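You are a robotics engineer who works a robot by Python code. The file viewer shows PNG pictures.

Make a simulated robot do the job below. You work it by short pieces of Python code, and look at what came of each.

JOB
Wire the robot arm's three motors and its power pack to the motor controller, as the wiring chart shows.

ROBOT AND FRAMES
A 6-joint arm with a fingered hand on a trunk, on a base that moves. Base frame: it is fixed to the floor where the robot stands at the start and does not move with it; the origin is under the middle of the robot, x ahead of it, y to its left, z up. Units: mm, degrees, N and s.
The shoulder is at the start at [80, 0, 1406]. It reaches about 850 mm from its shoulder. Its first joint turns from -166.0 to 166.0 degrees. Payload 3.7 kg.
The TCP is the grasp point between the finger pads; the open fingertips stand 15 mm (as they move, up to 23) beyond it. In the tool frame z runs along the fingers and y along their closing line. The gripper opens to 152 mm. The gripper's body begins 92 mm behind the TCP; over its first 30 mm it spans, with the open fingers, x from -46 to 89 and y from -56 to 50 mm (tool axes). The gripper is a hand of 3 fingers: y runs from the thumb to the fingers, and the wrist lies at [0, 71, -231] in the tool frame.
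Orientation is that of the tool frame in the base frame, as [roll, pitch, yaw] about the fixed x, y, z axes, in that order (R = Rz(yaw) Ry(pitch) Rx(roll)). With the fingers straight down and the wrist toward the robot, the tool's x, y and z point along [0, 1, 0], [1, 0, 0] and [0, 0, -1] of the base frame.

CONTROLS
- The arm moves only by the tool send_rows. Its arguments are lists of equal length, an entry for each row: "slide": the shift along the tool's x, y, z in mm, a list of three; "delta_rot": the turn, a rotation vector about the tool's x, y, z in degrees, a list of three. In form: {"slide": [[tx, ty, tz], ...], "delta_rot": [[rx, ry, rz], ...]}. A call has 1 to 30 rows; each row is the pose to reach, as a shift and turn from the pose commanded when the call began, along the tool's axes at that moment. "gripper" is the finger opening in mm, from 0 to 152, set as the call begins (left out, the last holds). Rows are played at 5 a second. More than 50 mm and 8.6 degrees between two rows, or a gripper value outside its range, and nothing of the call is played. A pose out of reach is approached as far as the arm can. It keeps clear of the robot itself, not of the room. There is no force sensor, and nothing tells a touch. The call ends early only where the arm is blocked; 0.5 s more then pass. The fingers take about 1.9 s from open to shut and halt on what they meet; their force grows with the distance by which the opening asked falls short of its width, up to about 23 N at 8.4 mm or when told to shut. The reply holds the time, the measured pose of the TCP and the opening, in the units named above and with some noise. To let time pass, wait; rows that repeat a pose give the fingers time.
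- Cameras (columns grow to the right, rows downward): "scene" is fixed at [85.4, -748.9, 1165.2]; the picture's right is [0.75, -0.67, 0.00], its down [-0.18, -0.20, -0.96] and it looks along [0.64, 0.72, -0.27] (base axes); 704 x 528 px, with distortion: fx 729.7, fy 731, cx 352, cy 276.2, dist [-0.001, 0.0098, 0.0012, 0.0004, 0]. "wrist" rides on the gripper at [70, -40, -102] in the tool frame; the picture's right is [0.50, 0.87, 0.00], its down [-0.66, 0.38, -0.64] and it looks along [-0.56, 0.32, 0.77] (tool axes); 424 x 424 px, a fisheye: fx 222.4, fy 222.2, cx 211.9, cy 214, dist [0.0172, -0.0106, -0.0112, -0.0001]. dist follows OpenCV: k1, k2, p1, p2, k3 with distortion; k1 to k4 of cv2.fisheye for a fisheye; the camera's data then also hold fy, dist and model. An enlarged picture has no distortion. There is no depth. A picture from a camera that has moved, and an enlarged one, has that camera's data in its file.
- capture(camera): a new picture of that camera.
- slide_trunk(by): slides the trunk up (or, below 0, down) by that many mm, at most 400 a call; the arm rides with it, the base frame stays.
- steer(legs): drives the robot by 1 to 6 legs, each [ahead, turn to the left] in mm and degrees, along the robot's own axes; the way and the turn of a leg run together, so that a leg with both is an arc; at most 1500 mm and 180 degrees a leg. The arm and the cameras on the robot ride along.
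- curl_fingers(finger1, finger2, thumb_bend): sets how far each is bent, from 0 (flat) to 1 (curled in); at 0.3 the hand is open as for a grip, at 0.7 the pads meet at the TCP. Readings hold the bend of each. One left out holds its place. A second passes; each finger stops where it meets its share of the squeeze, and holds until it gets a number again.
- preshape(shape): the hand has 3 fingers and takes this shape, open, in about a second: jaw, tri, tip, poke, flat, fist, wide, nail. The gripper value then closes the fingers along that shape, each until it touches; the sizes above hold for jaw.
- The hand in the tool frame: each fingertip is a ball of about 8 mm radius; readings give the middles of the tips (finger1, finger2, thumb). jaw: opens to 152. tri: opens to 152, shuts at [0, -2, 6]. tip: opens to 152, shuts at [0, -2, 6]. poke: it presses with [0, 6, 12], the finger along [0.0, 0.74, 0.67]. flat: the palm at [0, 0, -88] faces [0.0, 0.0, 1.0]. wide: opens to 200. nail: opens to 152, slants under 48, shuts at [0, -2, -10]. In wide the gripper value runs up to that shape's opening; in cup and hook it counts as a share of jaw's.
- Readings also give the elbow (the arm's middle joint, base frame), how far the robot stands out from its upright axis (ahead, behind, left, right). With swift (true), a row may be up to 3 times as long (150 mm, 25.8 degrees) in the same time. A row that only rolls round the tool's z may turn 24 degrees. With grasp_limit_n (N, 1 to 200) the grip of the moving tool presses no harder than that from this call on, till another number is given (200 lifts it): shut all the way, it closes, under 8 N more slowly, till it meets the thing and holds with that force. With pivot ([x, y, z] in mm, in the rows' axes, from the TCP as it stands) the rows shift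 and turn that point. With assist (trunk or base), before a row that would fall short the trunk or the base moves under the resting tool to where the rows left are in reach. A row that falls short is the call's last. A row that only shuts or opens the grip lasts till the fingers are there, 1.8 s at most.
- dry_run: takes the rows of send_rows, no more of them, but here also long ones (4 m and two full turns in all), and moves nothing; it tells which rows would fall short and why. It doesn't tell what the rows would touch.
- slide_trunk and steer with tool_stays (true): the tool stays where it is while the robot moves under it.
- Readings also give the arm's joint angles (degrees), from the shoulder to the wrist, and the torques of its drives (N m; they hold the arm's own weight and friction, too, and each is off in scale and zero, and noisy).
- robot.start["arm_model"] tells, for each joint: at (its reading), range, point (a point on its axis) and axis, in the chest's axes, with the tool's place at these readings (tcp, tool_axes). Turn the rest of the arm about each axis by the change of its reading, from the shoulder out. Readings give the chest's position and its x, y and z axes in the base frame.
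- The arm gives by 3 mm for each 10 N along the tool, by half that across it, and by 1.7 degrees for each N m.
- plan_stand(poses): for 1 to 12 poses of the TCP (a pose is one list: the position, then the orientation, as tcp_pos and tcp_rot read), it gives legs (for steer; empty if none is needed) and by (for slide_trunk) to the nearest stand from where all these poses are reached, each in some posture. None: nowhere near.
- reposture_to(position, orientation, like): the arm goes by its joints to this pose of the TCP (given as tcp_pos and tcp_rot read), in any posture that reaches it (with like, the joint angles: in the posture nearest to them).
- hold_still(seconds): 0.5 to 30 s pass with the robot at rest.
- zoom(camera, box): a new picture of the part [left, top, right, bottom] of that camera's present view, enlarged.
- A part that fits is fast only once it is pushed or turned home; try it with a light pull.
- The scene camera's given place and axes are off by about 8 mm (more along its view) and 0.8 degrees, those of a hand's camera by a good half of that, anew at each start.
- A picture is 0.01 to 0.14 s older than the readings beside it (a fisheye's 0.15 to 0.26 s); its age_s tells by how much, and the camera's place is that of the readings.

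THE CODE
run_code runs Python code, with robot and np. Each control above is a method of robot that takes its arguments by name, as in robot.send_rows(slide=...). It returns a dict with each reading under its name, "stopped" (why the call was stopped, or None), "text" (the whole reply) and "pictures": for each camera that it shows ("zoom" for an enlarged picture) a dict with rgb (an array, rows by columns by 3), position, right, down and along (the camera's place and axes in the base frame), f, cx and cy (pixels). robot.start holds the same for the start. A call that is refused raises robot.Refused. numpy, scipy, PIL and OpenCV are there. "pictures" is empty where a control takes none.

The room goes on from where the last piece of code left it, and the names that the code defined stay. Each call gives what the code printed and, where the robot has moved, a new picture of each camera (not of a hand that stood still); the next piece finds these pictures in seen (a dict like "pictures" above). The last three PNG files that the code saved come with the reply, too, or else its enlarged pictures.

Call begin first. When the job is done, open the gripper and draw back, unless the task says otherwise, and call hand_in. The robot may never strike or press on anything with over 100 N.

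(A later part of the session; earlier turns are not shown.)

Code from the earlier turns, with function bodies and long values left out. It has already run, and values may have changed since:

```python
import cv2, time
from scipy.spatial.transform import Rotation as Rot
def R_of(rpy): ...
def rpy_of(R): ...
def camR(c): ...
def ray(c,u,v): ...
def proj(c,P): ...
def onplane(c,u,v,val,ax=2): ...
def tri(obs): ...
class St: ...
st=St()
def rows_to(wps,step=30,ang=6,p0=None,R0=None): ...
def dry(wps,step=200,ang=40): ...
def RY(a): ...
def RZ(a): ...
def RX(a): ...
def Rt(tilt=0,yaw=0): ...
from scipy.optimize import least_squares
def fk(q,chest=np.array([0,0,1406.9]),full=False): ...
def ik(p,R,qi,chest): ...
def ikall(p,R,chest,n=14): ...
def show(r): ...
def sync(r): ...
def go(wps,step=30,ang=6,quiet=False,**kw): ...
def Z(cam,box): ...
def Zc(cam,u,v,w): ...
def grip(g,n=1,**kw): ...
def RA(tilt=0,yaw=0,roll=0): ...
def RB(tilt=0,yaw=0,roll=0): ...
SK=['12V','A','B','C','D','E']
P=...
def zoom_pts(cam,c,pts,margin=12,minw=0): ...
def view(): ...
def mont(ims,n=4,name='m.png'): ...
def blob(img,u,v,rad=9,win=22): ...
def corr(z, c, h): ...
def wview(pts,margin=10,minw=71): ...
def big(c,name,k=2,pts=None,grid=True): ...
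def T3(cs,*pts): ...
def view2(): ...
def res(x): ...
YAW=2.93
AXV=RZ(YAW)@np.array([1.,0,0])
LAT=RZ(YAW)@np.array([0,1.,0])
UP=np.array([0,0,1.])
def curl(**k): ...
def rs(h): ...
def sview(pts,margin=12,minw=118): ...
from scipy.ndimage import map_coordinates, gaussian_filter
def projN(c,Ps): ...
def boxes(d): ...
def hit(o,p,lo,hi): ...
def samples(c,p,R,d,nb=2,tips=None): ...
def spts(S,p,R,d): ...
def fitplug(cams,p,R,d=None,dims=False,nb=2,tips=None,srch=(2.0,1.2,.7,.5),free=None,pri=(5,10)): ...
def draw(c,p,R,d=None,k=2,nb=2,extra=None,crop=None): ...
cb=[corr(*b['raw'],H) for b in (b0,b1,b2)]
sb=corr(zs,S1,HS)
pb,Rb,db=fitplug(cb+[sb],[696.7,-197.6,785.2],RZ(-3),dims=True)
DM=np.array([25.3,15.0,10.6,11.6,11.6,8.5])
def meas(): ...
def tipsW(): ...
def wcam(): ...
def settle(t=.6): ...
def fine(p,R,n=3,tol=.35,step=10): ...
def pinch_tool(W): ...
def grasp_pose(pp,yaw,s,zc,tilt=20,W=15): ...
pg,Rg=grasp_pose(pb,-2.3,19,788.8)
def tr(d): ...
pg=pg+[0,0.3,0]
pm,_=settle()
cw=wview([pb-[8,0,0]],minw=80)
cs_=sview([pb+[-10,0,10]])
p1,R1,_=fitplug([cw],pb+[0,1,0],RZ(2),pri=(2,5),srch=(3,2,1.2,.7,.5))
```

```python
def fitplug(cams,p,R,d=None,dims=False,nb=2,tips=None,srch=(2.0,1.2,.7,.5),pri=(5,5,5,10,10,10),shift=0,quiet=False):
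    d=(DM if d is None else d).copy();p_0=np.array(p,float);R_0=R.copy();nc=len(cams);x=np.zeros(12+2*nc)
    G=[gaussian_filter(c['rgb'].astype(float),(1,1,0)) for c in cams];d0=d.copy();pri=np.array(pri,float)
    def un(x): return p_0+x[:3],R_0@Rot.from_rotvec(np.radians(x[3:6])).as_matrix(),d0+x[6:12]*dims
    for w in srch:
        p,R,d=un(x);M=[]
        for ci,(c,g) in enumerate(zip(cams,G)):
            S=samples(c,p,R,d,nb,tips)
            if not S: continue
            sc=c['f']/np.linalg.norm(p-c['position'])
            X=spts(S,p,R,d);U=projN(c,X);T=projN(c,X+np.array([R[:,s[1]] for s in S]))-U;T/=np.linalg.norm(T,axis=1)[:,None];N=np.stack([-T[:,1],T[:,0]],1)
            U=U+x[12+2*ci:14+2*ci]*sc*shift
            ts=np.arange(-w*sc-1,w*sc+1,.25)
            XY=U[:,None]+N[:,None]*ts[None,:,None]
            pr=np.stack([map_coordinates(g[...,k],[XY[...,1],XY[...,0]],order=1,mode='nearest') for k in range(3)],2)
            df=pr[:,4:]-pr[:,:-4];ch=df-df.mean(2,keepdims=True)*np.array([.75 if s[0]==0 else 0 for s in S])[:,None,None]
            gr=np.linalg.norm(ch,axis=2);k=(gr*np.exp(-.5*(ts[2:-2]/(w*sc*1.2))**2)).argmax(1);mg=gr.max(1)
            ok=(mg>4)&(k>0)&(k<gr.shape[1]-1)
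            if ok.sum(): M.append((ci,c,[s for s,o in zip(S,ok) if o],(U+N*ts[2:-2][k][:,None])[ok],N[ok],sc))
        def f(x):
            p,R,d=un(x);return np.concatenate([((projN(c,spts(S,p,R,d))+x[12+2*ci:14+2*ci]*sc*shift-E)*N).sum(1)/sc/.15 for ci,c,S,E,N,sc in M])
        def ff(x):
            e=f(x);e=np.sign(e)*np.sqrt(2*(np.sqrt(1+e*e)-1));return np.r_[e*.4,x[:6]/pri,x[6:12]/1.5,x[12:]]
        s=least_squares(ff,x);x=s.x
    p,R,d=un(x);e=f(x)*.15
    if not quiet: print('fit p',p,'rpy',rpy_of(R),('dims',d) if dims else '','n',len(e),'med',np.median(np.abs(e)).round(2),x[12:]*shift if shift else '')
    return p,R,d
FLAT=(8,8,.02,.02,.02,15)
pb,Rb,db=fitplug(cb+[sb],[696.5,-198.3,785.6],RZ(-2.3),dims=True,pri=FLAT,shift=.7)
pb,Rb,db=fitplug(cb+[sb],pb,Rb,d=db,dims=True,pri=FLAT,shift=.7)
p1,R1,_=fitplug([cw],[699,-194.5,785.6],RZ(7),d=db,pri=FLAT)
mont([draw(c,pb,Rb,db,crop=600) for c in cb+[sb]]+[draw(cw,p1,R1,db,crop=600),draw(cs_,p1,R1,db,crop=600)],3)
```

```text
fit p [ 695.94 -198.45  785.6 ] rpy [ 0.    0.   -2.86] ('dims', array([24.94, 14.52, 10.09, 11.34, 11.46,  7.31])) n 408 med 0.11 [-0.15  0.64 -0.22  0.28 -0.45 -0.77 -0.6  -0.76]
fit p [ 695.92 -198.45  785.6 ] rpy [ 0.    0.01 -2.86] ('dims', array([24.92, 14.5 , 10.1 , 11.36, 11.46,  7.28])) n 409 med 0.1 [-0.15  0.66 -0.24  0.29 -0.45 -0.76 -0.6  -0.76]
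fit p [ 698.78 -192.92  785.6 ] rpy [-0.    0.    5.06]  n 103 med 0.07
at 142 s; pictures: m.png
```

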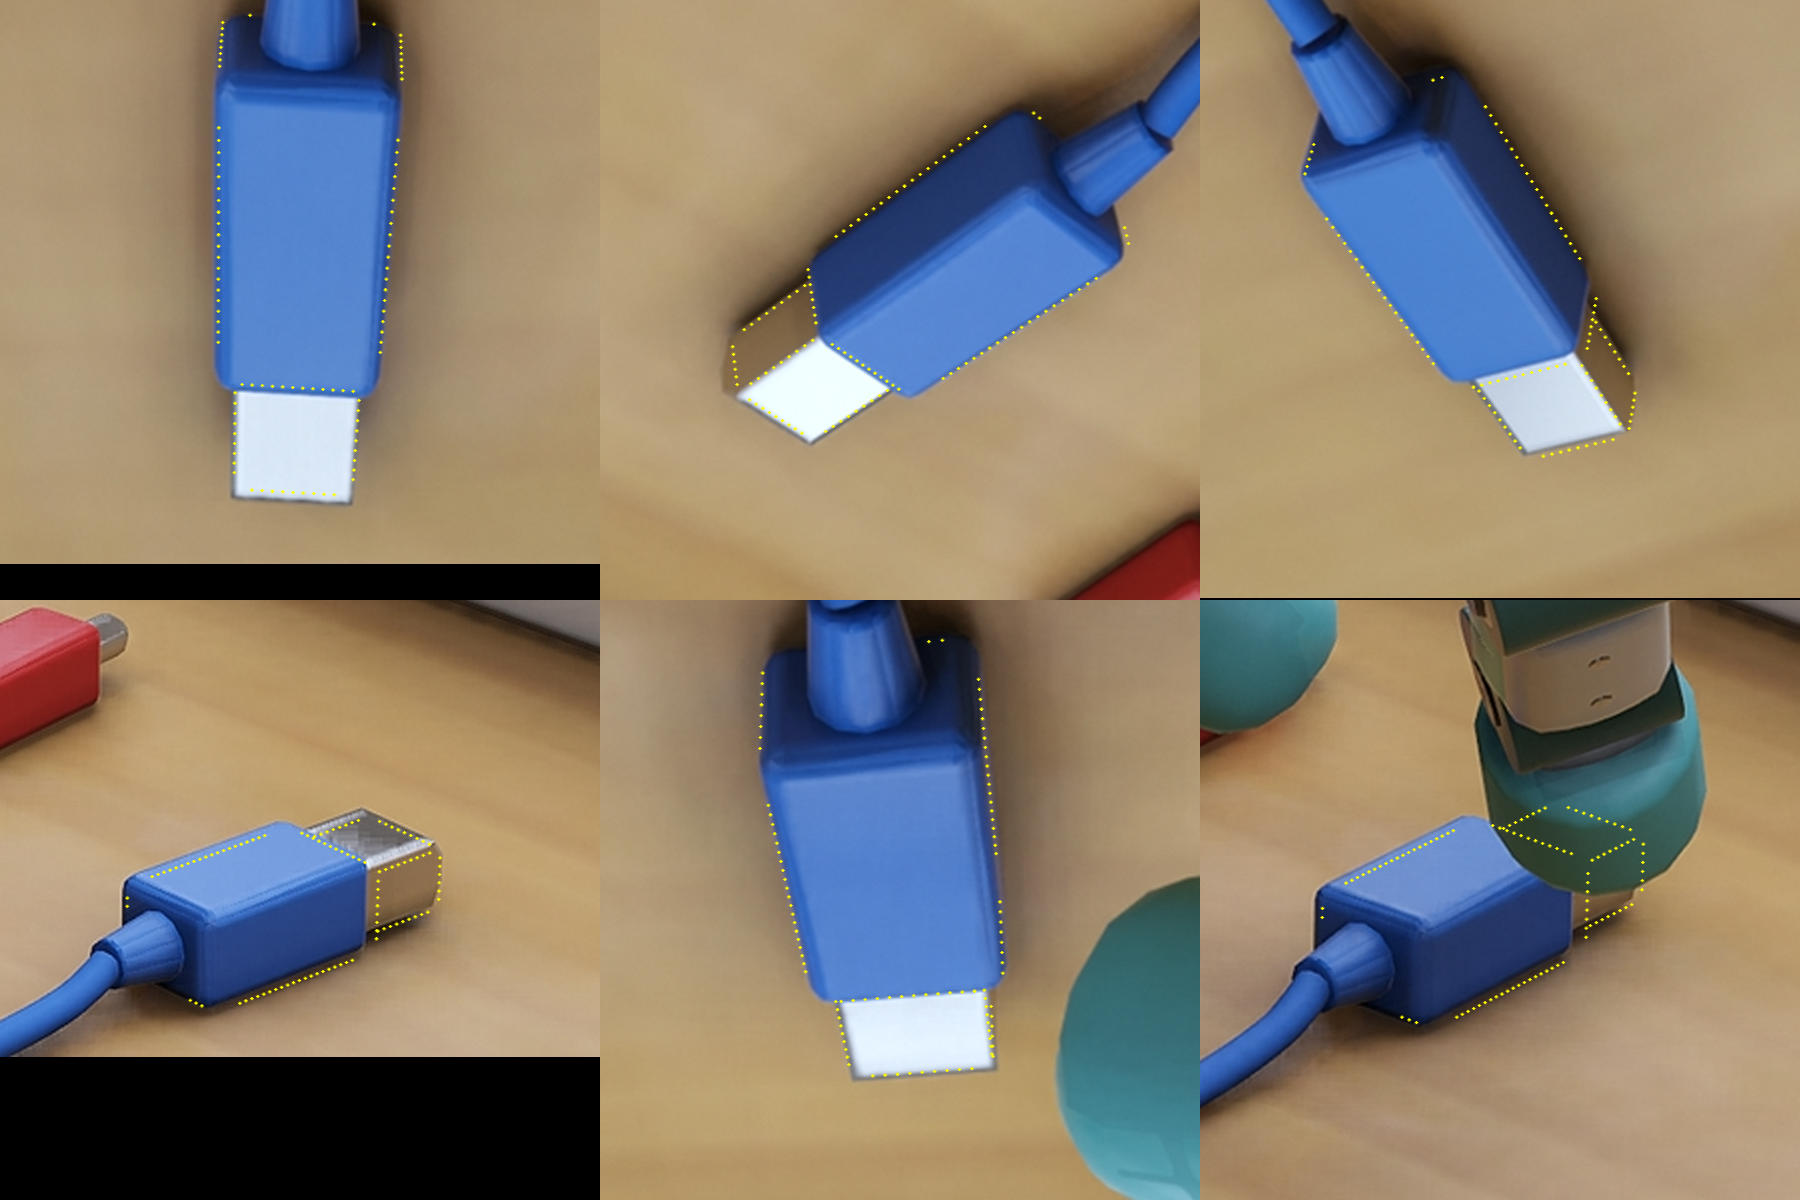

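```python
DM=np.array([25.0,14.6,10.2,11.5,11.5,7.6]); ZP=786.2
pb=np.array([698.4,-193.0,ZP]); yb=5.0
pg,Rg=grasp_pose(pb,yb,18,790.5)
pg=pg+[-.7,1.0,0]
curl(finger1=.615,thumb_bend=.615)
go([(pg+[0,0,20],Rg),(pg+[0,0,5],Rg)],step=8); settle(); print(tipsW()[[0,2]],st.last['joint torques'])
go((pg+[0,0,0.5],Rg)); settle(); print(tipsW()[[0,2]],st.last['joint torques'])
ims=[]
for b in (.64,.66,.675):
    curl(finger1=b,thumb_bend=b); pm,_=settle(); print('   ',pm-st.p,tipsW()[[0,2]].ravel(),st.last['joint torques'])
    cw=wview([pb-[8,0,0]],minw=100); ims.append(cw['rgb'])
cs_=sview([pb+[-10,0,15]]); mont(ims,3)
big(cs_,'a.png',1)
```

```text
{'finger1': 0.615, 'thumb_bend': 0.615} [0.61, 0.0, 0.61] [[22.2, 12.8, 6.1], [-100.1, 57.5, -13.1], [-0.3, -24.7, 6.2]] 29.2
t 143.8 tcp [686.4, -193.8, 804.5] [169.7, 17.0, 153.4] gap 29.2 q [18.2, 24.9, 0.0, 69.8, -32.0, -83.7, -76.6] stopped None
  err [ 0.3  -0.79  0.3 ] [ 0.09  0.21 -0.04]
[[ 674.22 -172.64  794.66]
 [ 678.72 -216.14  794.73]] [0.45, 12.58, 0.59, 5.54, -0.59, 0.2, 0.05]
t 145.1 tcp [687.5, -193.5, 802.0] [169.4, 17.7, 153.2] gap 29.2 q [18.3, 24.8, 0.0, 69.4, -31.9, -82.7, -76.0] stopped None
  err [ 1.4  -0.49  2.3 ] [ 0.03 -0.54 -0.15]
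[[ 675.57 -173.82  792.52]
 [ 679.99 -217.33  792.65]] [0.41, 11.65, 0.34, 4.58, -0.6, -0.01, -0.16]
{'finger1': 0.64, 'thumb_bend': 0.64} [0.64, 0.0, 0.64] [[16.1, 10.5, 6.5], [-101.3, 57.6, -13.7], [-0.1, -20.0, 6.3]] 19.7
    [ 2.2  -1.39  3.7 ] [ 680.99 -177.82  794.27  682.8  -212.3   793.97] [1.12, 8.9, 0.51, 3.57, -0.67, -0.85, -0.52]
{'finger1': 0.66, 'thumb_bend': 0.66} [0.65, 0.04, 0.65] [[14.6, 8.0, 7.6], [-98.7, 56.3, -11.5], [0.1, -15.8, 4.9]] 12.5
    [ 1.9  -1.69  1.1 ] [ 679.82 -180.28  793.27  683.56 -208.61  792.14] [0.44, 11.78, 0.01, 4.48, -0.46, 0.12, -0.12]
{'finger1': 0.675, 'thumb_bend': 0.675} [0.64, 0.0, 0.65] [[15.8, 8.4, 6.9], [-102.6, 58.7, -15.9], [0.3, -15.1, 5.2]] 13.8
    [ 1.8  -0.29 -0.3 ] [ 681.52 -179.95  788.89  684.07 -206.63  790.35] [0.18, 12.68, 0.63, 5.4, -0.55, 0.17, -0.03]
at 151 s; pictures: scene, wrist, m.png, a.png
```

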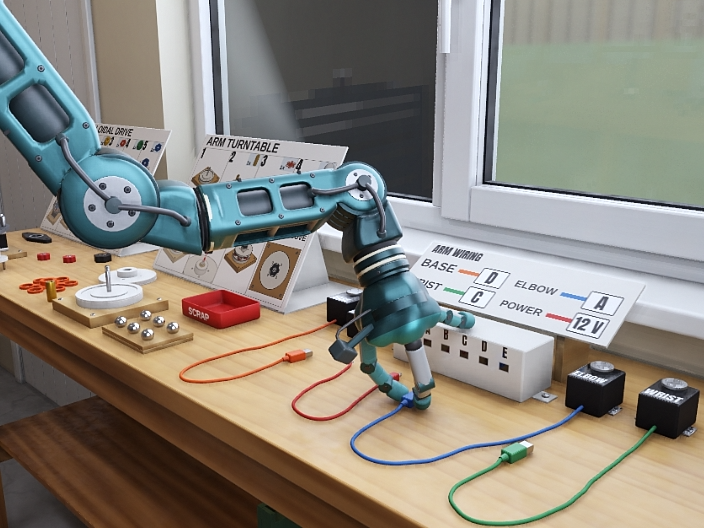

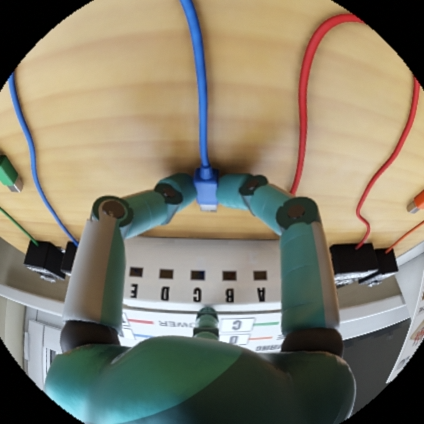

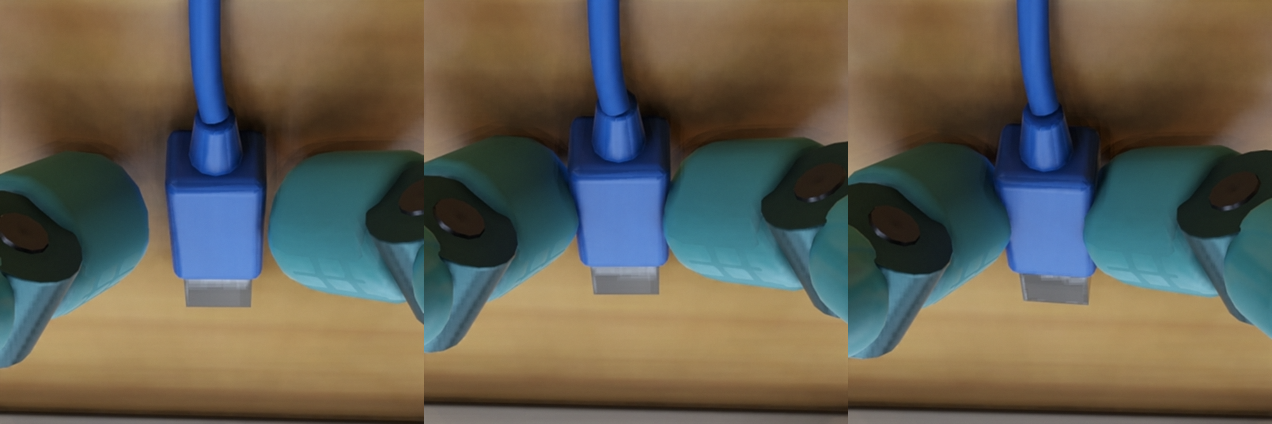

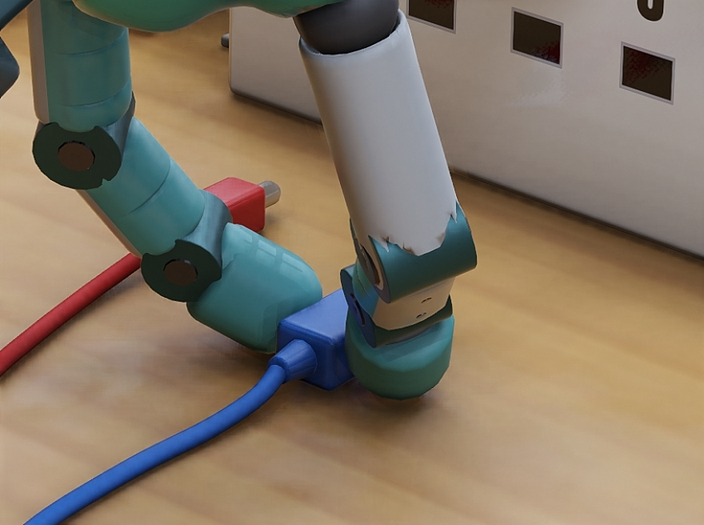

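```python
print(tipsW())
go([(st.p+[0,0,8],None),(st.p+[0,0,35],None)],step=6); pm,Rm=settle(1); print(tipsW(),st.last['fingertips'],st.last['joint torques'])
pe=pb+[2,0,35]
cw=wview([pe-[8,0,0]],minw=80); cs_=sview([pe])
p1,R1,_=fitplug([cw],pe,RZ(3),srch=(3,2,1.2,.7,.5),pri=(3,3,3,8,8,8))
mont([draw(cw,p1,R1,extra=tipsW()),draw(cs_,p1,R1,extra=tipsW(),k=1)],2)
```

```text
[[ 681.52 -179.95  788.89]
 [ 793.2  -185.02  854.8 ]
 [ 684.07 -206.63  790.35]]
t 153.0 tcp [687.7, -194.8, 835.5] [169.6, 17.2, 153.2] gap 11.8 q [18.2, 24.8, 0.0, 76.6, -31.8, -89.2, -80.0] stopped None
  err [ 1.6  -1.79  0.8 ] [ 0.09 -0.01 -0.21]
[[ 681.89 -181.4   823.9 ]
 [ 792.98 -186.46  890.34]
 [ 684.39 -207.3   826.62]] [[13.9, 7.8, 9.0], [-102.6, 58.7, -15.9], [-0.2, -14.1, 6.5]] [0.37, 12.89, 0.32, 5.28, -0.51, 0.23, 0.02]
fit p [ 697.5  -192.45  819.68] rpy [-4.77  0.01  5.37]  n 61 med 0.11
at 154 s; pictures: scene, wrist, m.png
```

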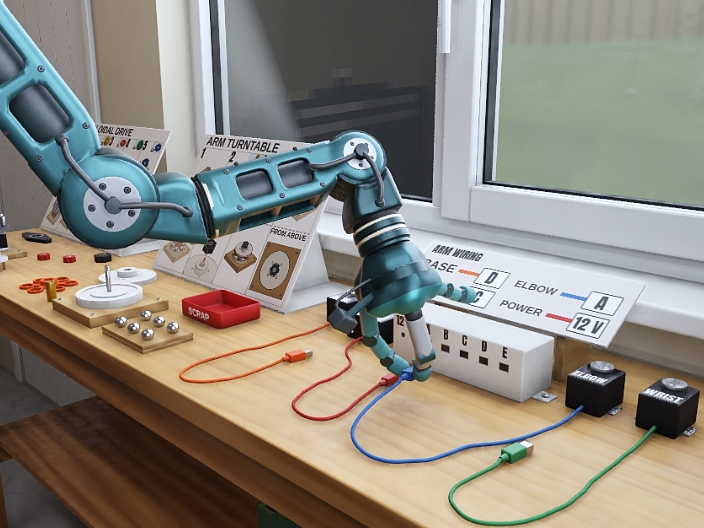

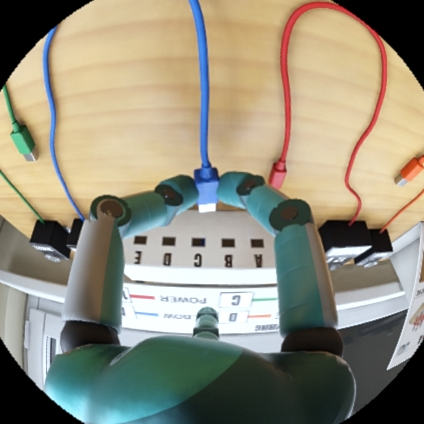

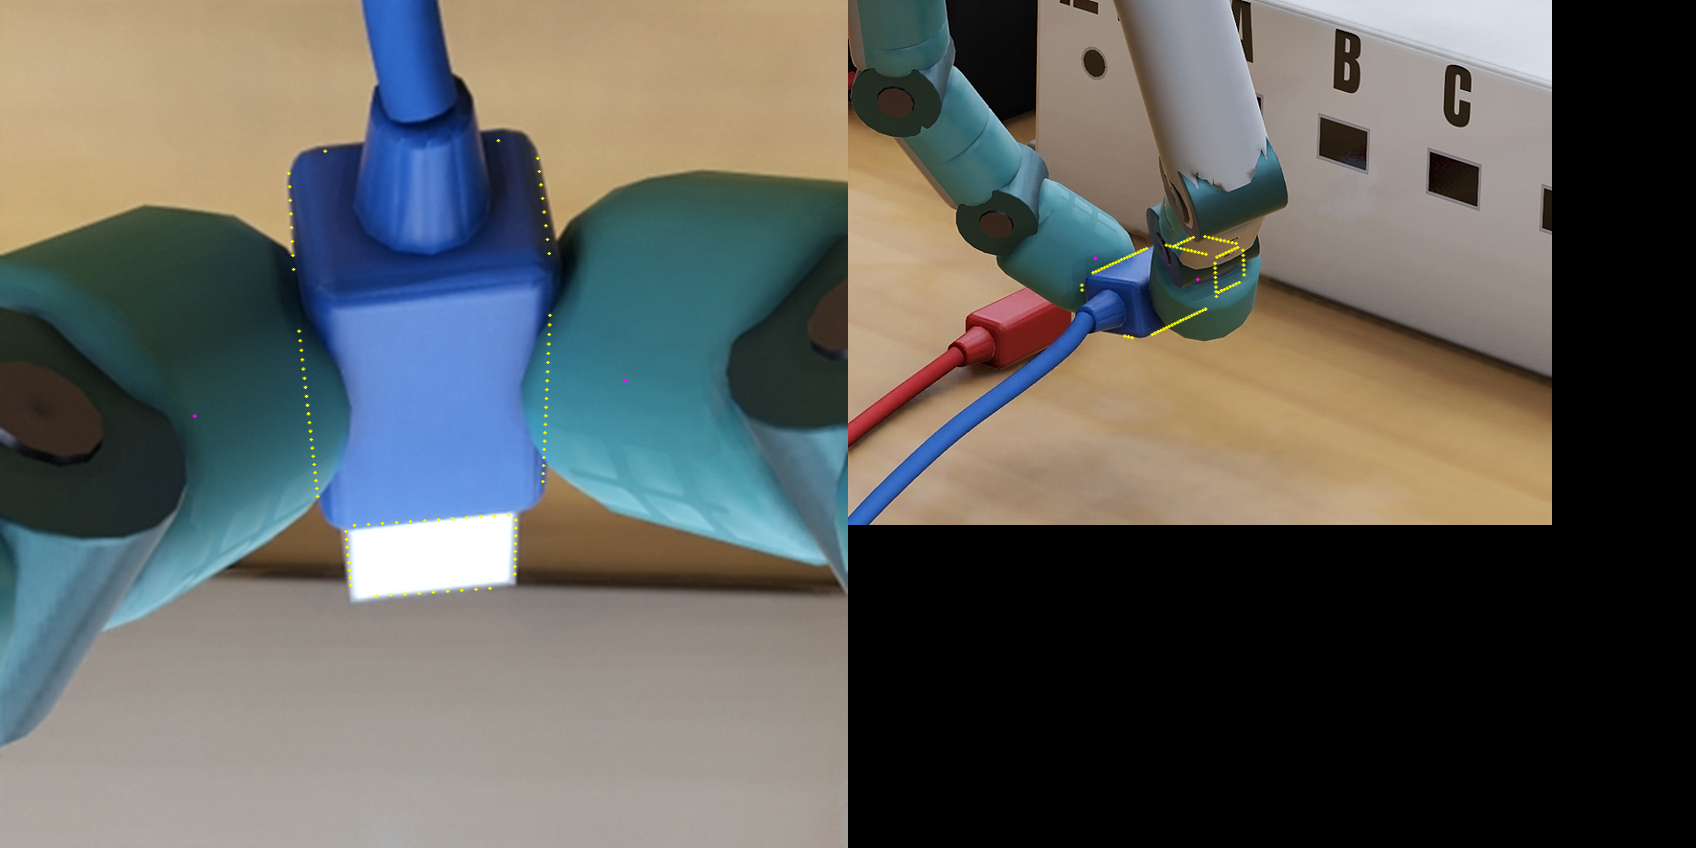

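```python
_samples=samples
def samples(c,p,R,d,nb=2,tips=None):
    S=_samples(c,p,R,d,nb,None)
    if tips is None or not S: return S
    X=spts(S,p,R,d);out=[]
    for s,w in zip(S,X):
        dv=c['position']-w;dv/=np.linalg.norm(dv)
        if any(np.linalg.norm(np.cross(T-w,dv))<11.5 and (T-w)@dv>-5 for T in tips) and not (s[0]==1 and np.linalg.norm(c['position']-w)<400): continue
        out.append(s)
    return out
def occl():
    p,R=meas();o=[]
    for i in (0,2):
        t=np.array(st.last['fingertips'][i]);e=np.r_[t[:2]/np.linalg.norm(t[:2])*.82,-.57]
        o+=[p+R@(t+e*k) for k in (1,10,20,30,40)]
    return o
class Hd: pass
hd=Hd()
def sethand(p1,R1):
    pm,Rm=meas(); hd.p=Rm.T@(p1-pm); hd.R=Rm.T@R1; print('in hand',hd.p,rpy_of(RB(20)@hd.R))
def plugW():
    pm,Rm=meas(); return pm+Rm@hd.p,Rm@hd.R
def look(name='m.png',use_scene=True,srch=(1.5,1.,.7,.5),nb=2,extra=None,d=None,pri=(3,3,3,6,6,6),minw=80):
    pe,Re=plugW(); cw=wview([pe-5*Re[:,0]],minw=minw); cs_=sview([pe]); oc=occl()
    p1,R1,_=fitplug([cw,cs_] if use_scene else [cw],pe,Re,srch=srch,tips=oc,nb=nb,d=d,pri=pri,shift=.15)
    sethand(p1,R1); hd.cw,hd.cs=cw,cs_
    ims=[]
    for c,k in((cw,2),(cs_,3)):
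        im=cv2.resize(c['rgb'],None,fx=k,fy=k,interpolation=cv2.INTER_CUBIC)
        dd=DM if d is None else d
        for u in (projN(c,spts(samples(c,p1,R1,dd,nb,oc),p1,R1,dd))+.5)*k-.5: cv2.circle(im,(int(u[0]*8),int(u[1]*8)),10,(255,255,0),-1,cv2.LINE_AA,3)
        if extra is not None:
            for u in (projN(c,extra)+.5)*k-.5: cv2.circle(im,(int(u[0]*8),int(u[1]*8)),12,(255,0,255),-1,cv2.LINE_AA,3)
        if k==3:
            u=((projN(c,[p1-8*R1[:,0]])[0]+.5)*k).astype(int);im=np.pad(im,((424,424),(424,424),(0,0)))[u[1]:u[1]+848,u[0]:u[0]+848]
        ims.append(im)
    if name: mont(ims,2,name)
    return p1,R1
sethand(p1,R1)
for i in range(2):
    settle(2); print(st.last['fingertips']); look()
```

```text
in hand [-2.94  3.29 17.92] [-4.91 -0.05  0.58]
[[13.9, 7.8, 9.0], [-102.6, 58.7, -15.9], [-0.2, -14.1, 6.5]]
fit p [ 697.22 -192.53  819.84] rpy [-6.8  -0.24  4.84]  n 69 med 0.08 [0.02 0.   0.03 0.01]
in hand [-2.79  3.14 17.68] [-6.94 -0.31  0.05]
[[13.9, 7.8, 9.0], [-103.1, 59.6, -16.3], [-0.2, -14.1, 6.5]]
fit p [ 697.21 -192.56  819.85] rpy [-7.35 -0.3   4.76]  n 68 med 0.09 [0.03 0.   0.03 0.01]
in hand [-2.79  3.11 17.66] [-7.49 -0.37 -0.04]
at 158 s; pictures: scene, wrist, m.png
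```

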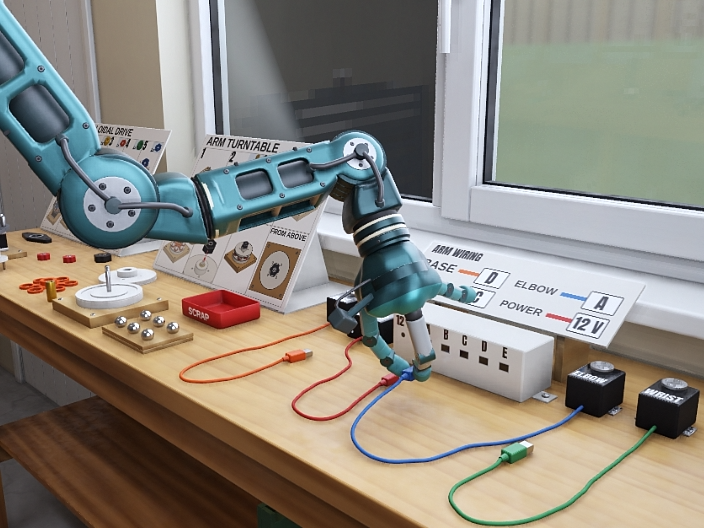

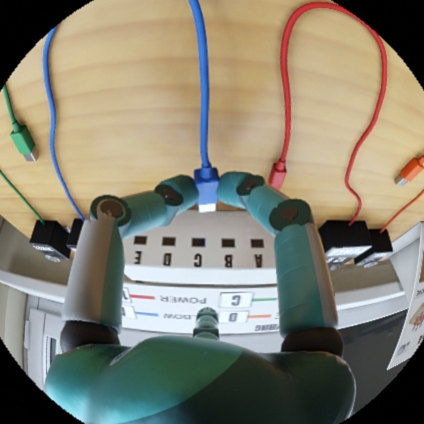

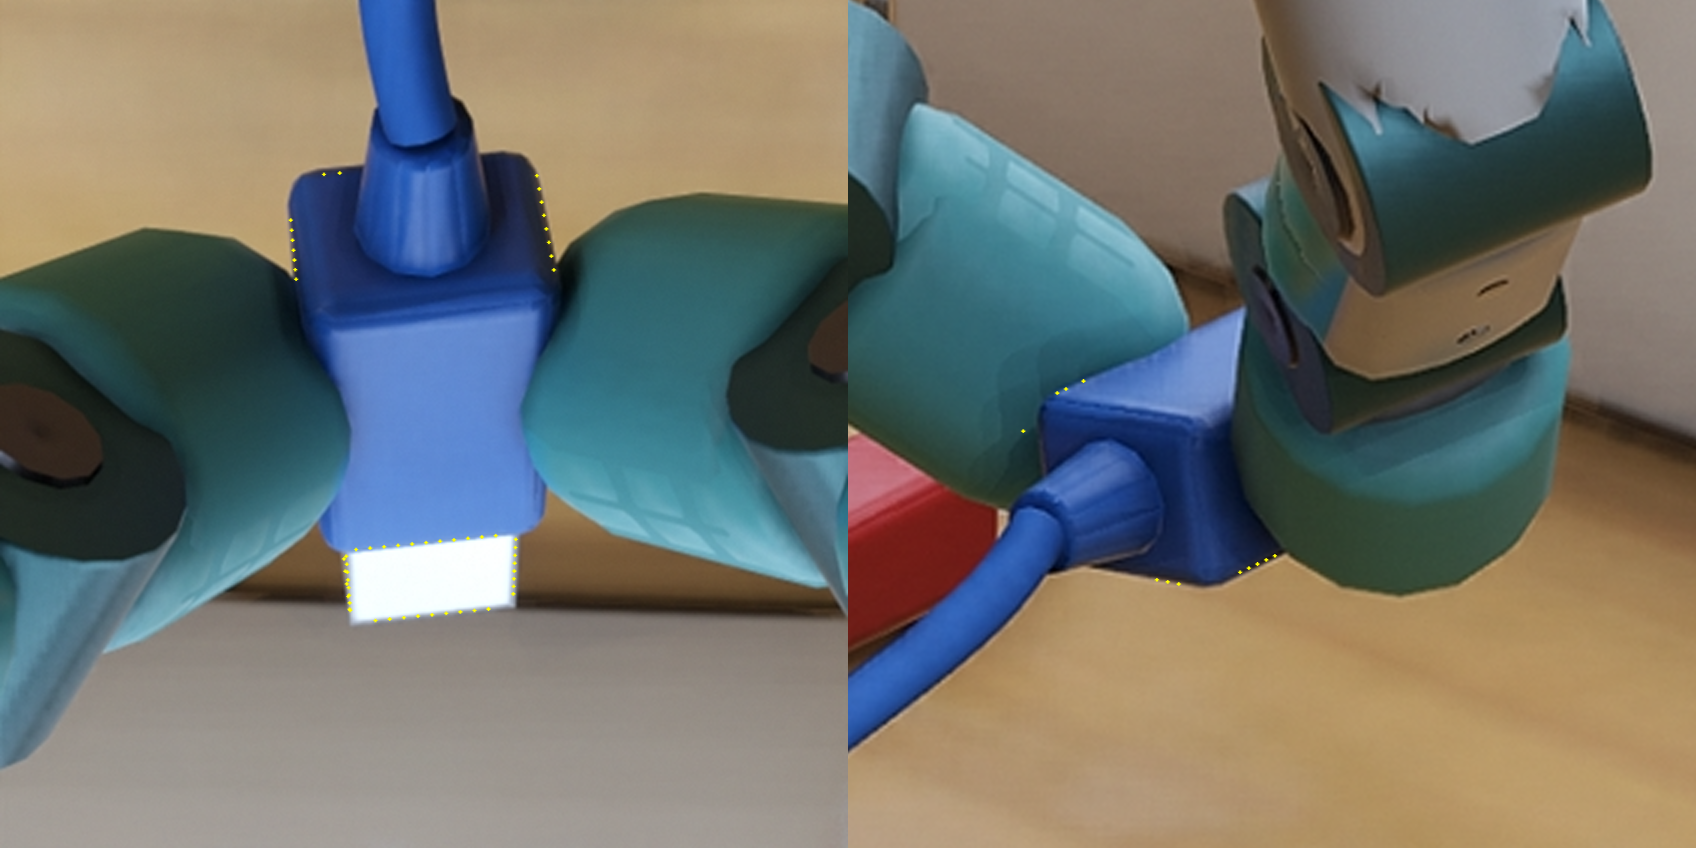

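```python
RS=RZ(YAW)
def hand_for(pp,Rp): Rh=Rp@hd.R.T; return np.array(pp)-Rh@hd.p,Rh
def sock_off(k):
    # where the sockets appear now, relative to the map (in the face plane)
    pts=[P[k]+LAT*35,P[k]-LAT*35]
    c=wview(pts,margin=10,minw=100);ds=[]
    for j in SK:
        u,v=proj(c,P[j])
        if not(25<u<399 and 25<v<399): continue
        b=blob(c['rgb'],u,v,win=42)
        if b is None: continue
        o,d=ray(c,b[0],b[1]);X=o+d*((P[j]-o)@AXV)/(d@AXV)
        e=[ray(c,b[0]+du,b[1]+dv) for du,dv in((1,0),(0,1))];e=[o+d_*((P[j]-o)@AXV)/(d_@AXV)-X for o,d_ in e]
        ar=b[2]*np.linalg.norm(np.cross(*e)); ok=abs(ar/(35 if j=='12V' else 119.5)-1)<.07
        if ok: ds.append(RS.T@(X-P[j]))
        print('   ',j,RS.T@(X-P[j]),round(ar),ok)
    return (np.mean(ds,0) if ds else None),c
def report(k,p1,R1,off=None,nl=12):
    tip=p1+R1[:,0]*nl; e=RS.T@(tip-P[k])-(0 if off is None else off)
    print('tip rel socket (depth,left,up)',e,'rpy',rpy_of(RS.T@R1)); return e
ph,Rh=hand_for(P['A']-AXV*19,RS)
ph0,_=hand_for(P['A']-AXV*50,RS)
print(dry([(ph0,Rh),(ph+AXV*20,Rh)],40,8))
go([(ph0,Rh),(ph+[-1.2,1,0],Rh)],step=12,ang=3); settle()
off,c=sock_off('A'); p1,R1=look(extra=[P['A']]); report('A',p1,R1,off)
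```

```text
every row is in reach
fingertips at the last pose, as now bent (base frame): [[761.0, -126.0, 827.0], [874.0, -142.0, 891.0], [763.0, -152.0, 827.0]]
t 160.0 tcp [745.7, -140.7, 836.8] [163.4, 12.9, 149.9] gap 11.8 q [13.2, 36.2, 0.0, 58.1, -26.0, -89.3, -71.4] stopped None
  err [ 1.02 -0.53  1.15] [-0.05  0.03  0.12]
    A [-0.    0.49  0.95] 118 True
fit p [ 758.48 -137.97  821.54] rpy [ 4.96 -0.84 -3.3 ]  n 53 med 0.14 [ 0.02 -0.05  0.05 -0.04]
in hand [-6.35  3.68 19.06] [-2.39 -2.06 -6.21]
tip rel socket (depth,left,up) [-3.99 -2.52  0.12] rpy [ 4.96 -0.84 -6.23]
at 161 s; pictures: scene, wrist, m.png
```

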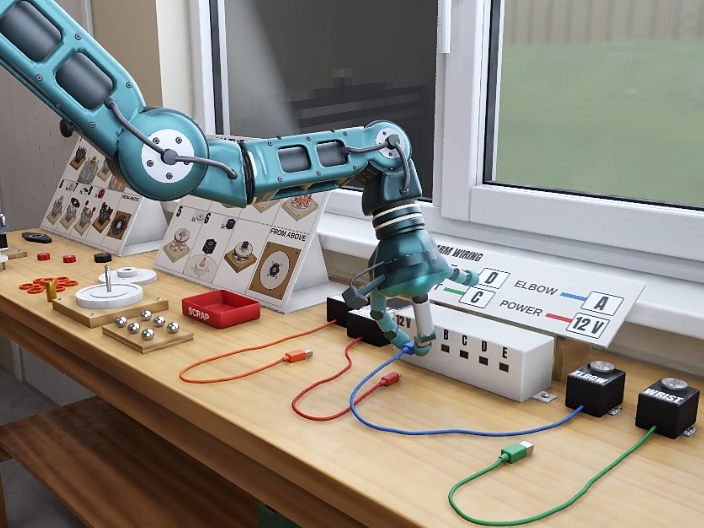

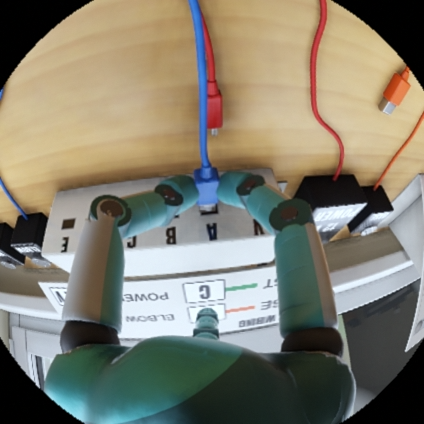

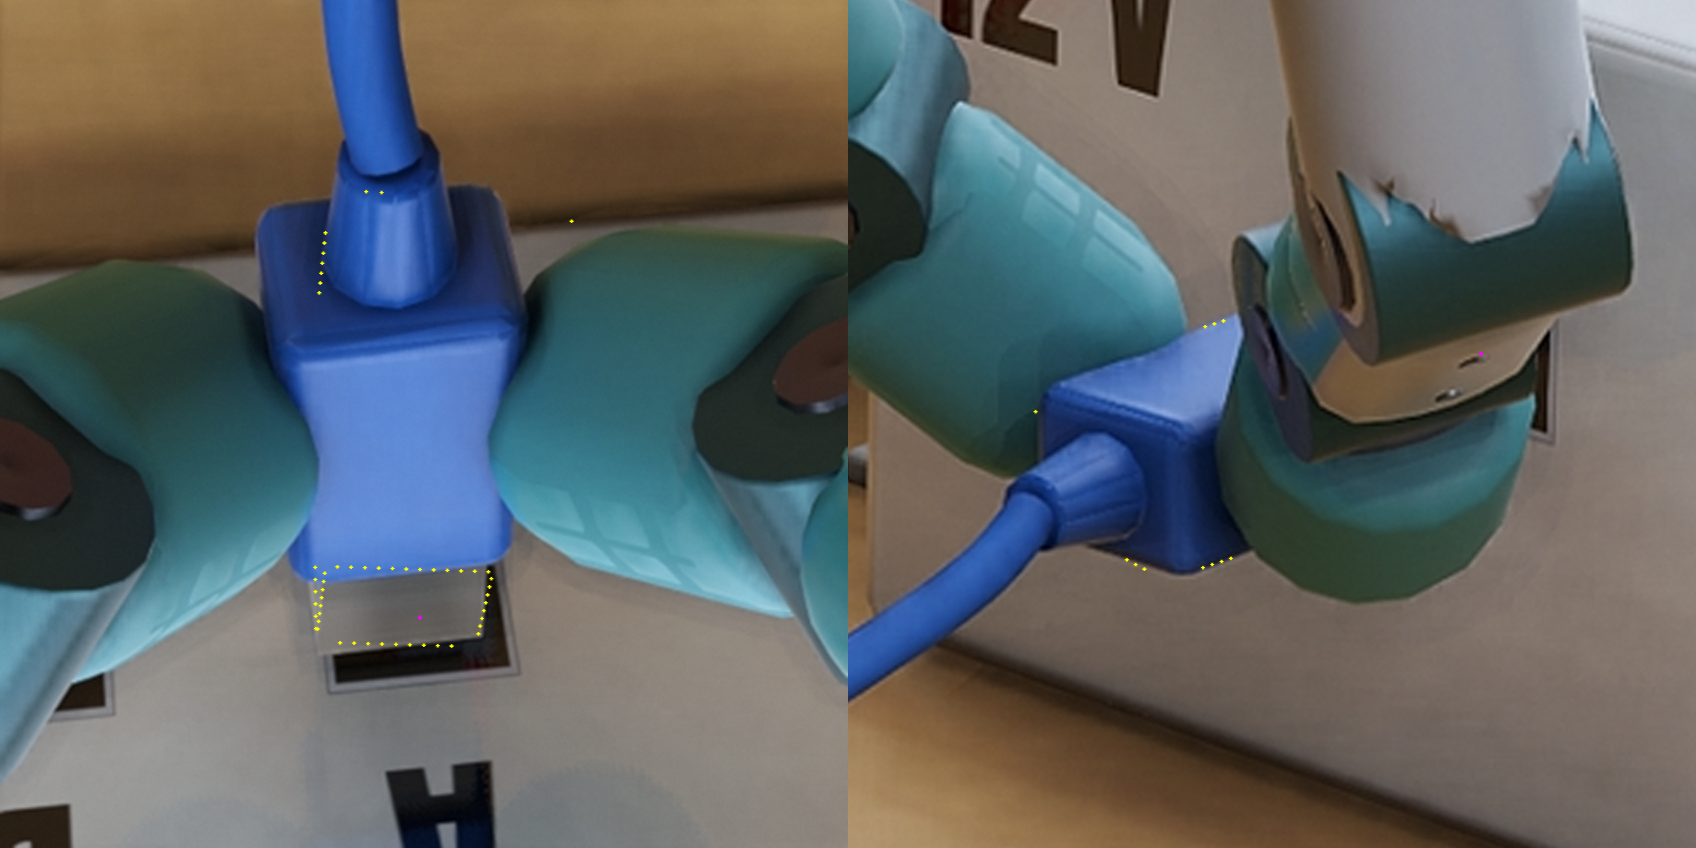

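```python
for i in range(3):
    r=robot.capture(camera='wrist'); c=r['pictures']['wrist']
    pm,Rm=meas(); print(Rm.T@(c['position']-pm),rpy_of(Rm.T@camR(c)),[k for k in r.keys()][:6],pm)
    settle()
z,c=hd.cw['raw']; print(Rm.T@(c['position']-pm),z['cx'],z['cy'],z['f'], Rm.T@(z['position']-pm),rpy_of(Rm.T@camR(z)))
print(st.last['text'])
```

```text
[  68.34  -39.89 -102.62] [-40.04   0.07  59.98] ['stopped', 'text', 'taken', 'pictures'] [ 745.3 -140.7  836.9]
[  68.47  -39.85 -102.64] [-40.02   0.07  59.99] ['stopped', 'text', 'taken', 'pictures'] [ 745.4 -140.8  836.7]
[  68.38  -39.81 -102.61] [-40.03   0.07  59.99] ['stopped', 'text', 'taken', 'pictures'] [ 745.4 -140.8  836.8]
[  68.45  -39.82 -102.74] 222.0 334.8 1135.1 [  68.45  -39.82 -102.74] [-40.04   0.07  59.98]
time_s: 162.4
tcp_pos: [745.4, -140.8, 836.8]
tcp_rot: [163.4, 12.9, 149.9]
finger_gap: 11.8
shape: fingers
bend: [0.65, 0.0, 0.66]
fingertips: [[13.9, 7.8, 9.0], [-104.7, 59.8, -17.2], [-0.2, -14.1, 6.5]]
joint angles: [13.2, 36.1, 0.0, 58.2, -26.0, -89.3, -71.4]
joint torques: [0.33, 14.85, 0.44, 5.32, -0.49, 0.09, 0.0]
elbow: [443.5, -53.8, 1087.9]
trunk travel left (down, up): [-701.0, 139.0]
robot x, y, heading: [142.8, -1.0, -0.2]
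stands out: [724.0, 268.0, 304.0, 304.0]
chest position: [139.8, -0.4, 1341.8]
chest axes: [[1.0, 0.0, -0.0001], [0.0, 1.0, 0.0001], [0.0001, -0.0001, 1.0]]
at 162 s; pictures: scene, wrist
```

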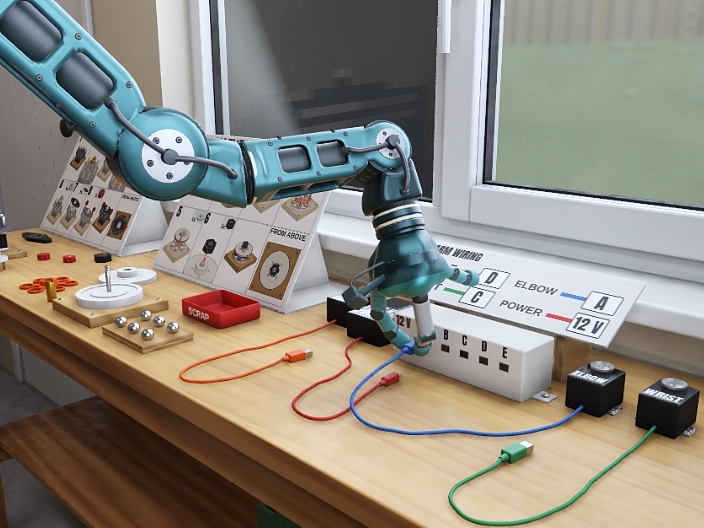

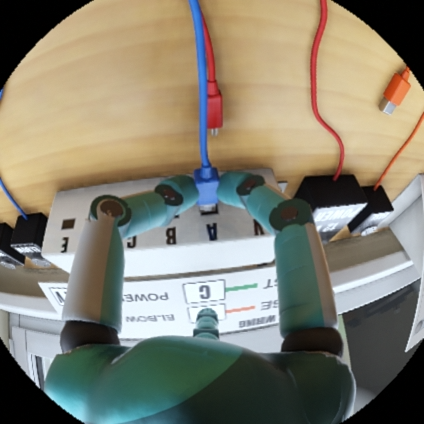

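```python
RCT=R_of([-40,0,60]); TCT=np.array([69.8,-40.3,-102.])
def campose(c): Rm=camR(c)@RCT.T; return c['position']-Rm@TCT,Rm
def settle(t=.6):
    st.last=robot.hold_still(seconds=t); st.m=campose(wcam()); return st.m
def meas(): return st.m
# in-hand pose from the earlier, bright picture
pa,Ra=campose(cw['raw'][1])
pf,Rf,_=fitplug([cw],[697.2,-192.55,819.85],R_of([-7.35,-.3,4.76]),srch=(.7,.5),pri=(.3,.3,.3,1,1,1))
hd.p=Ra.T@(pf-pa);hd.R=Ra.T@Rf;print(hd.p)
settle(); print(st.m[0]-st.p,np.degrees(Rot.from_matrix(st.m[1]@st.R.T).as_rotvec()))
p1,R1=look(extra=[P['A']],srch=(.8,.5,.4),pri=(1,1,1,2,2,2)); report('A',p1,R1)
```

```text
fit p [ 697.18 -192.53  819.87] rpy [-7.02 -0.31  4.82]  n 75 med 0.07 
[-4.32  1.49 17.71]
[ 1.84 -0.84  2.25] [0.02 0.01 0.15]
fit p [ 756.43 -139.47  822.95] rpy [ 0.03 -0.78  2.79]  n 69 med 0.06 [ 0.    0.05 -0.02  0.05]
in hand [-4.27  1.36 17.44] [-7.48 -1.19 -0.22]
tip rel socket (depth,left,up) [-6.05 -2.15  2.46] rpy [ 0.03 -0.78 -0.14]
at 163 s; pictures: scene, wrist, m.png
```

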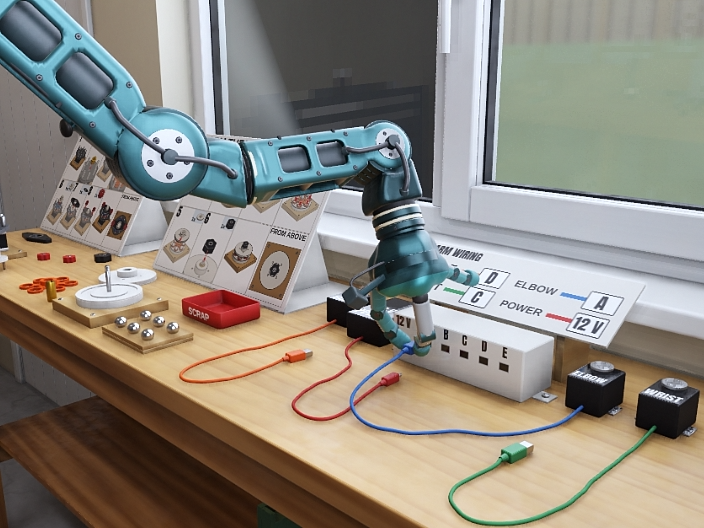

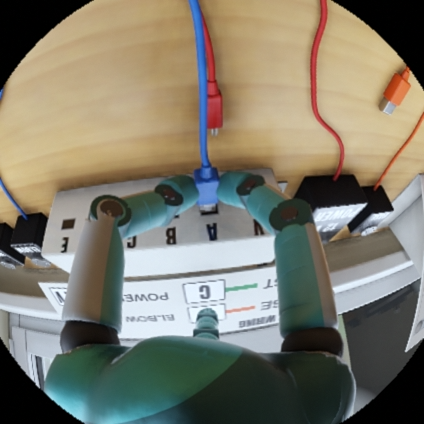

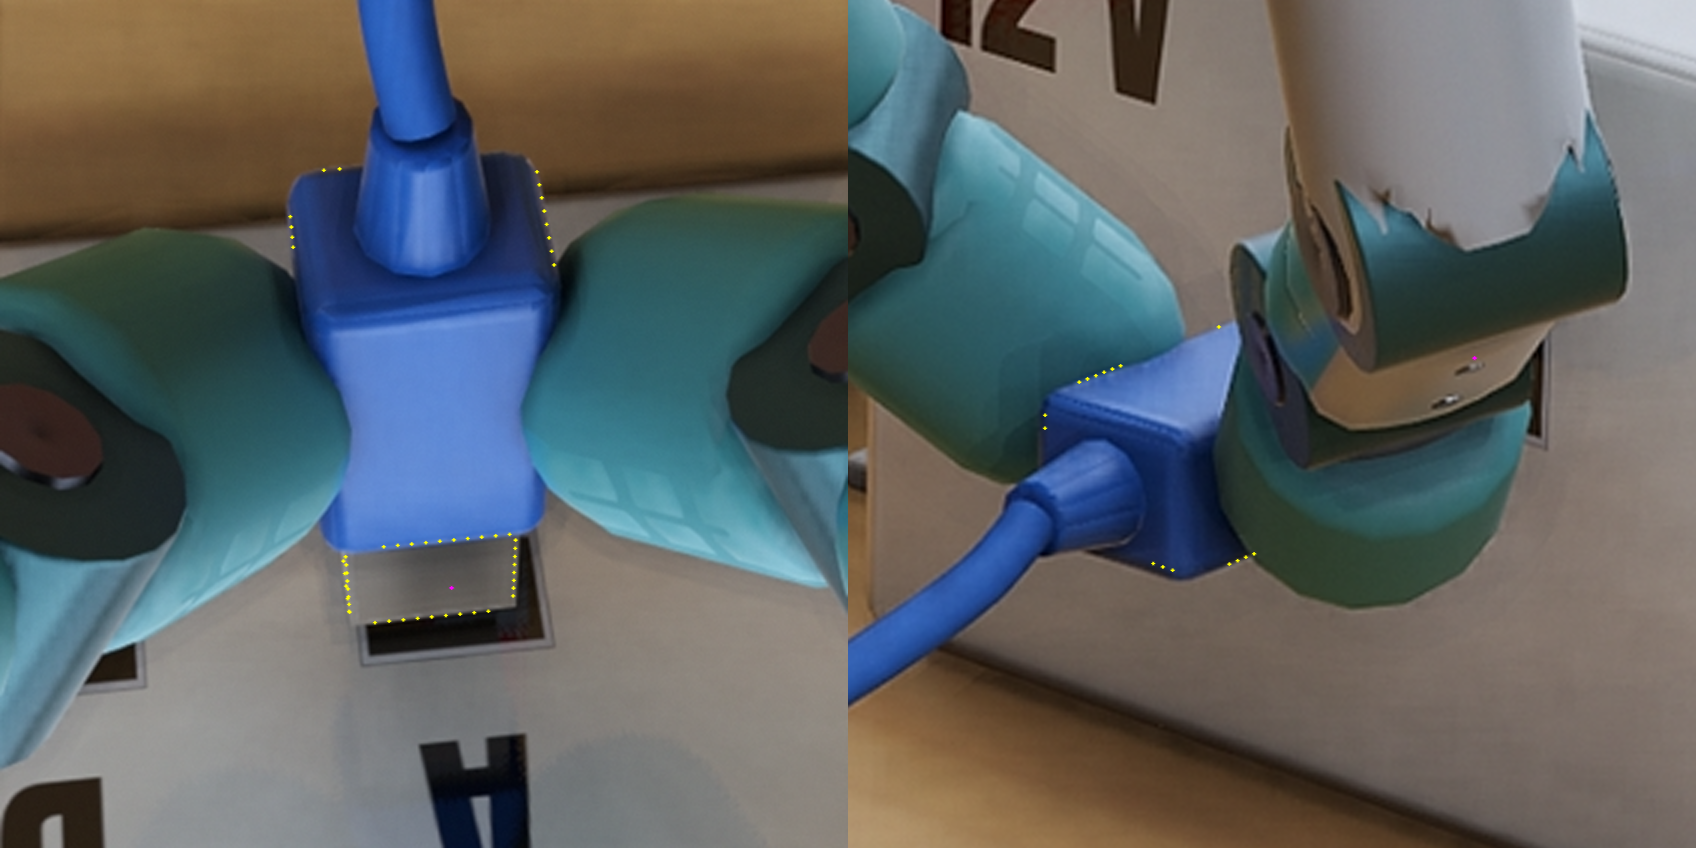

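```python
def outline(k):
    if k=='12V': return [P[k]+3.35*(LAT*np.cos(a)+UP*np.sin(a)) for a in np.arange(12)*np.pi/6]
    return [P[k]+LAT*a*6.35+UP*b*4.7 for a,b in((1,1),(1,-1),(-1,1),(-1,-1),(0,1),(1,0),(-1,0))]
def nudge(d,rot=None,step=5):
    # d in socket axes (depth,left,up); rot about the plug tip
    p=st.p+RS@np.array(d,float);R=st.R
    if rot is not None:
        D=RS@Rot.from_rotvec(np.radians(rot)).as_matrix()@RS.T; piv=p+R@(hd.p+hd.R[:,0]*6); p=piv+D@(p-piv);R=D@R
    go((p,R),step=step,ang=3,quiet=True); settle(); print('m-cmd',RS.T@(st.m[0]-st.p),'tq',st.last['joint torques'],st.last['fingertips'][0],st.last['fingertips'][2])
nudge([3,2.15,-2.46])
p1,R1=look(extra=outline('A'),srch=(.8,.5,.4),pri=(1,1,1,2,2,2)); e=report('A',p1,R1)
```

```text
m-cmd [ 1.67 -1.08  0.95] tq [0.2, 14.89, 0.17, 5.2, -0.49, 0.11, -0.03] [13.9, 7.8, 9.0] [-0.2, -14.1, 6.5]
fit p [ 758.55 -137.38  819.7 ] rpy [0.27 0.1  3.04]  n 74 med 0.06 [-0.01 -0.04  0.01 -0.05]
in hand [-3.9   1.16 16.72] [-7.31 -0.38 -0.16]
tip rel socket (depth,left,up) [-3.83 -0.12 -0.97] rpy [0.27 0.1  0.11]
at 164 s; pictures: scene, wrist, m.png
```

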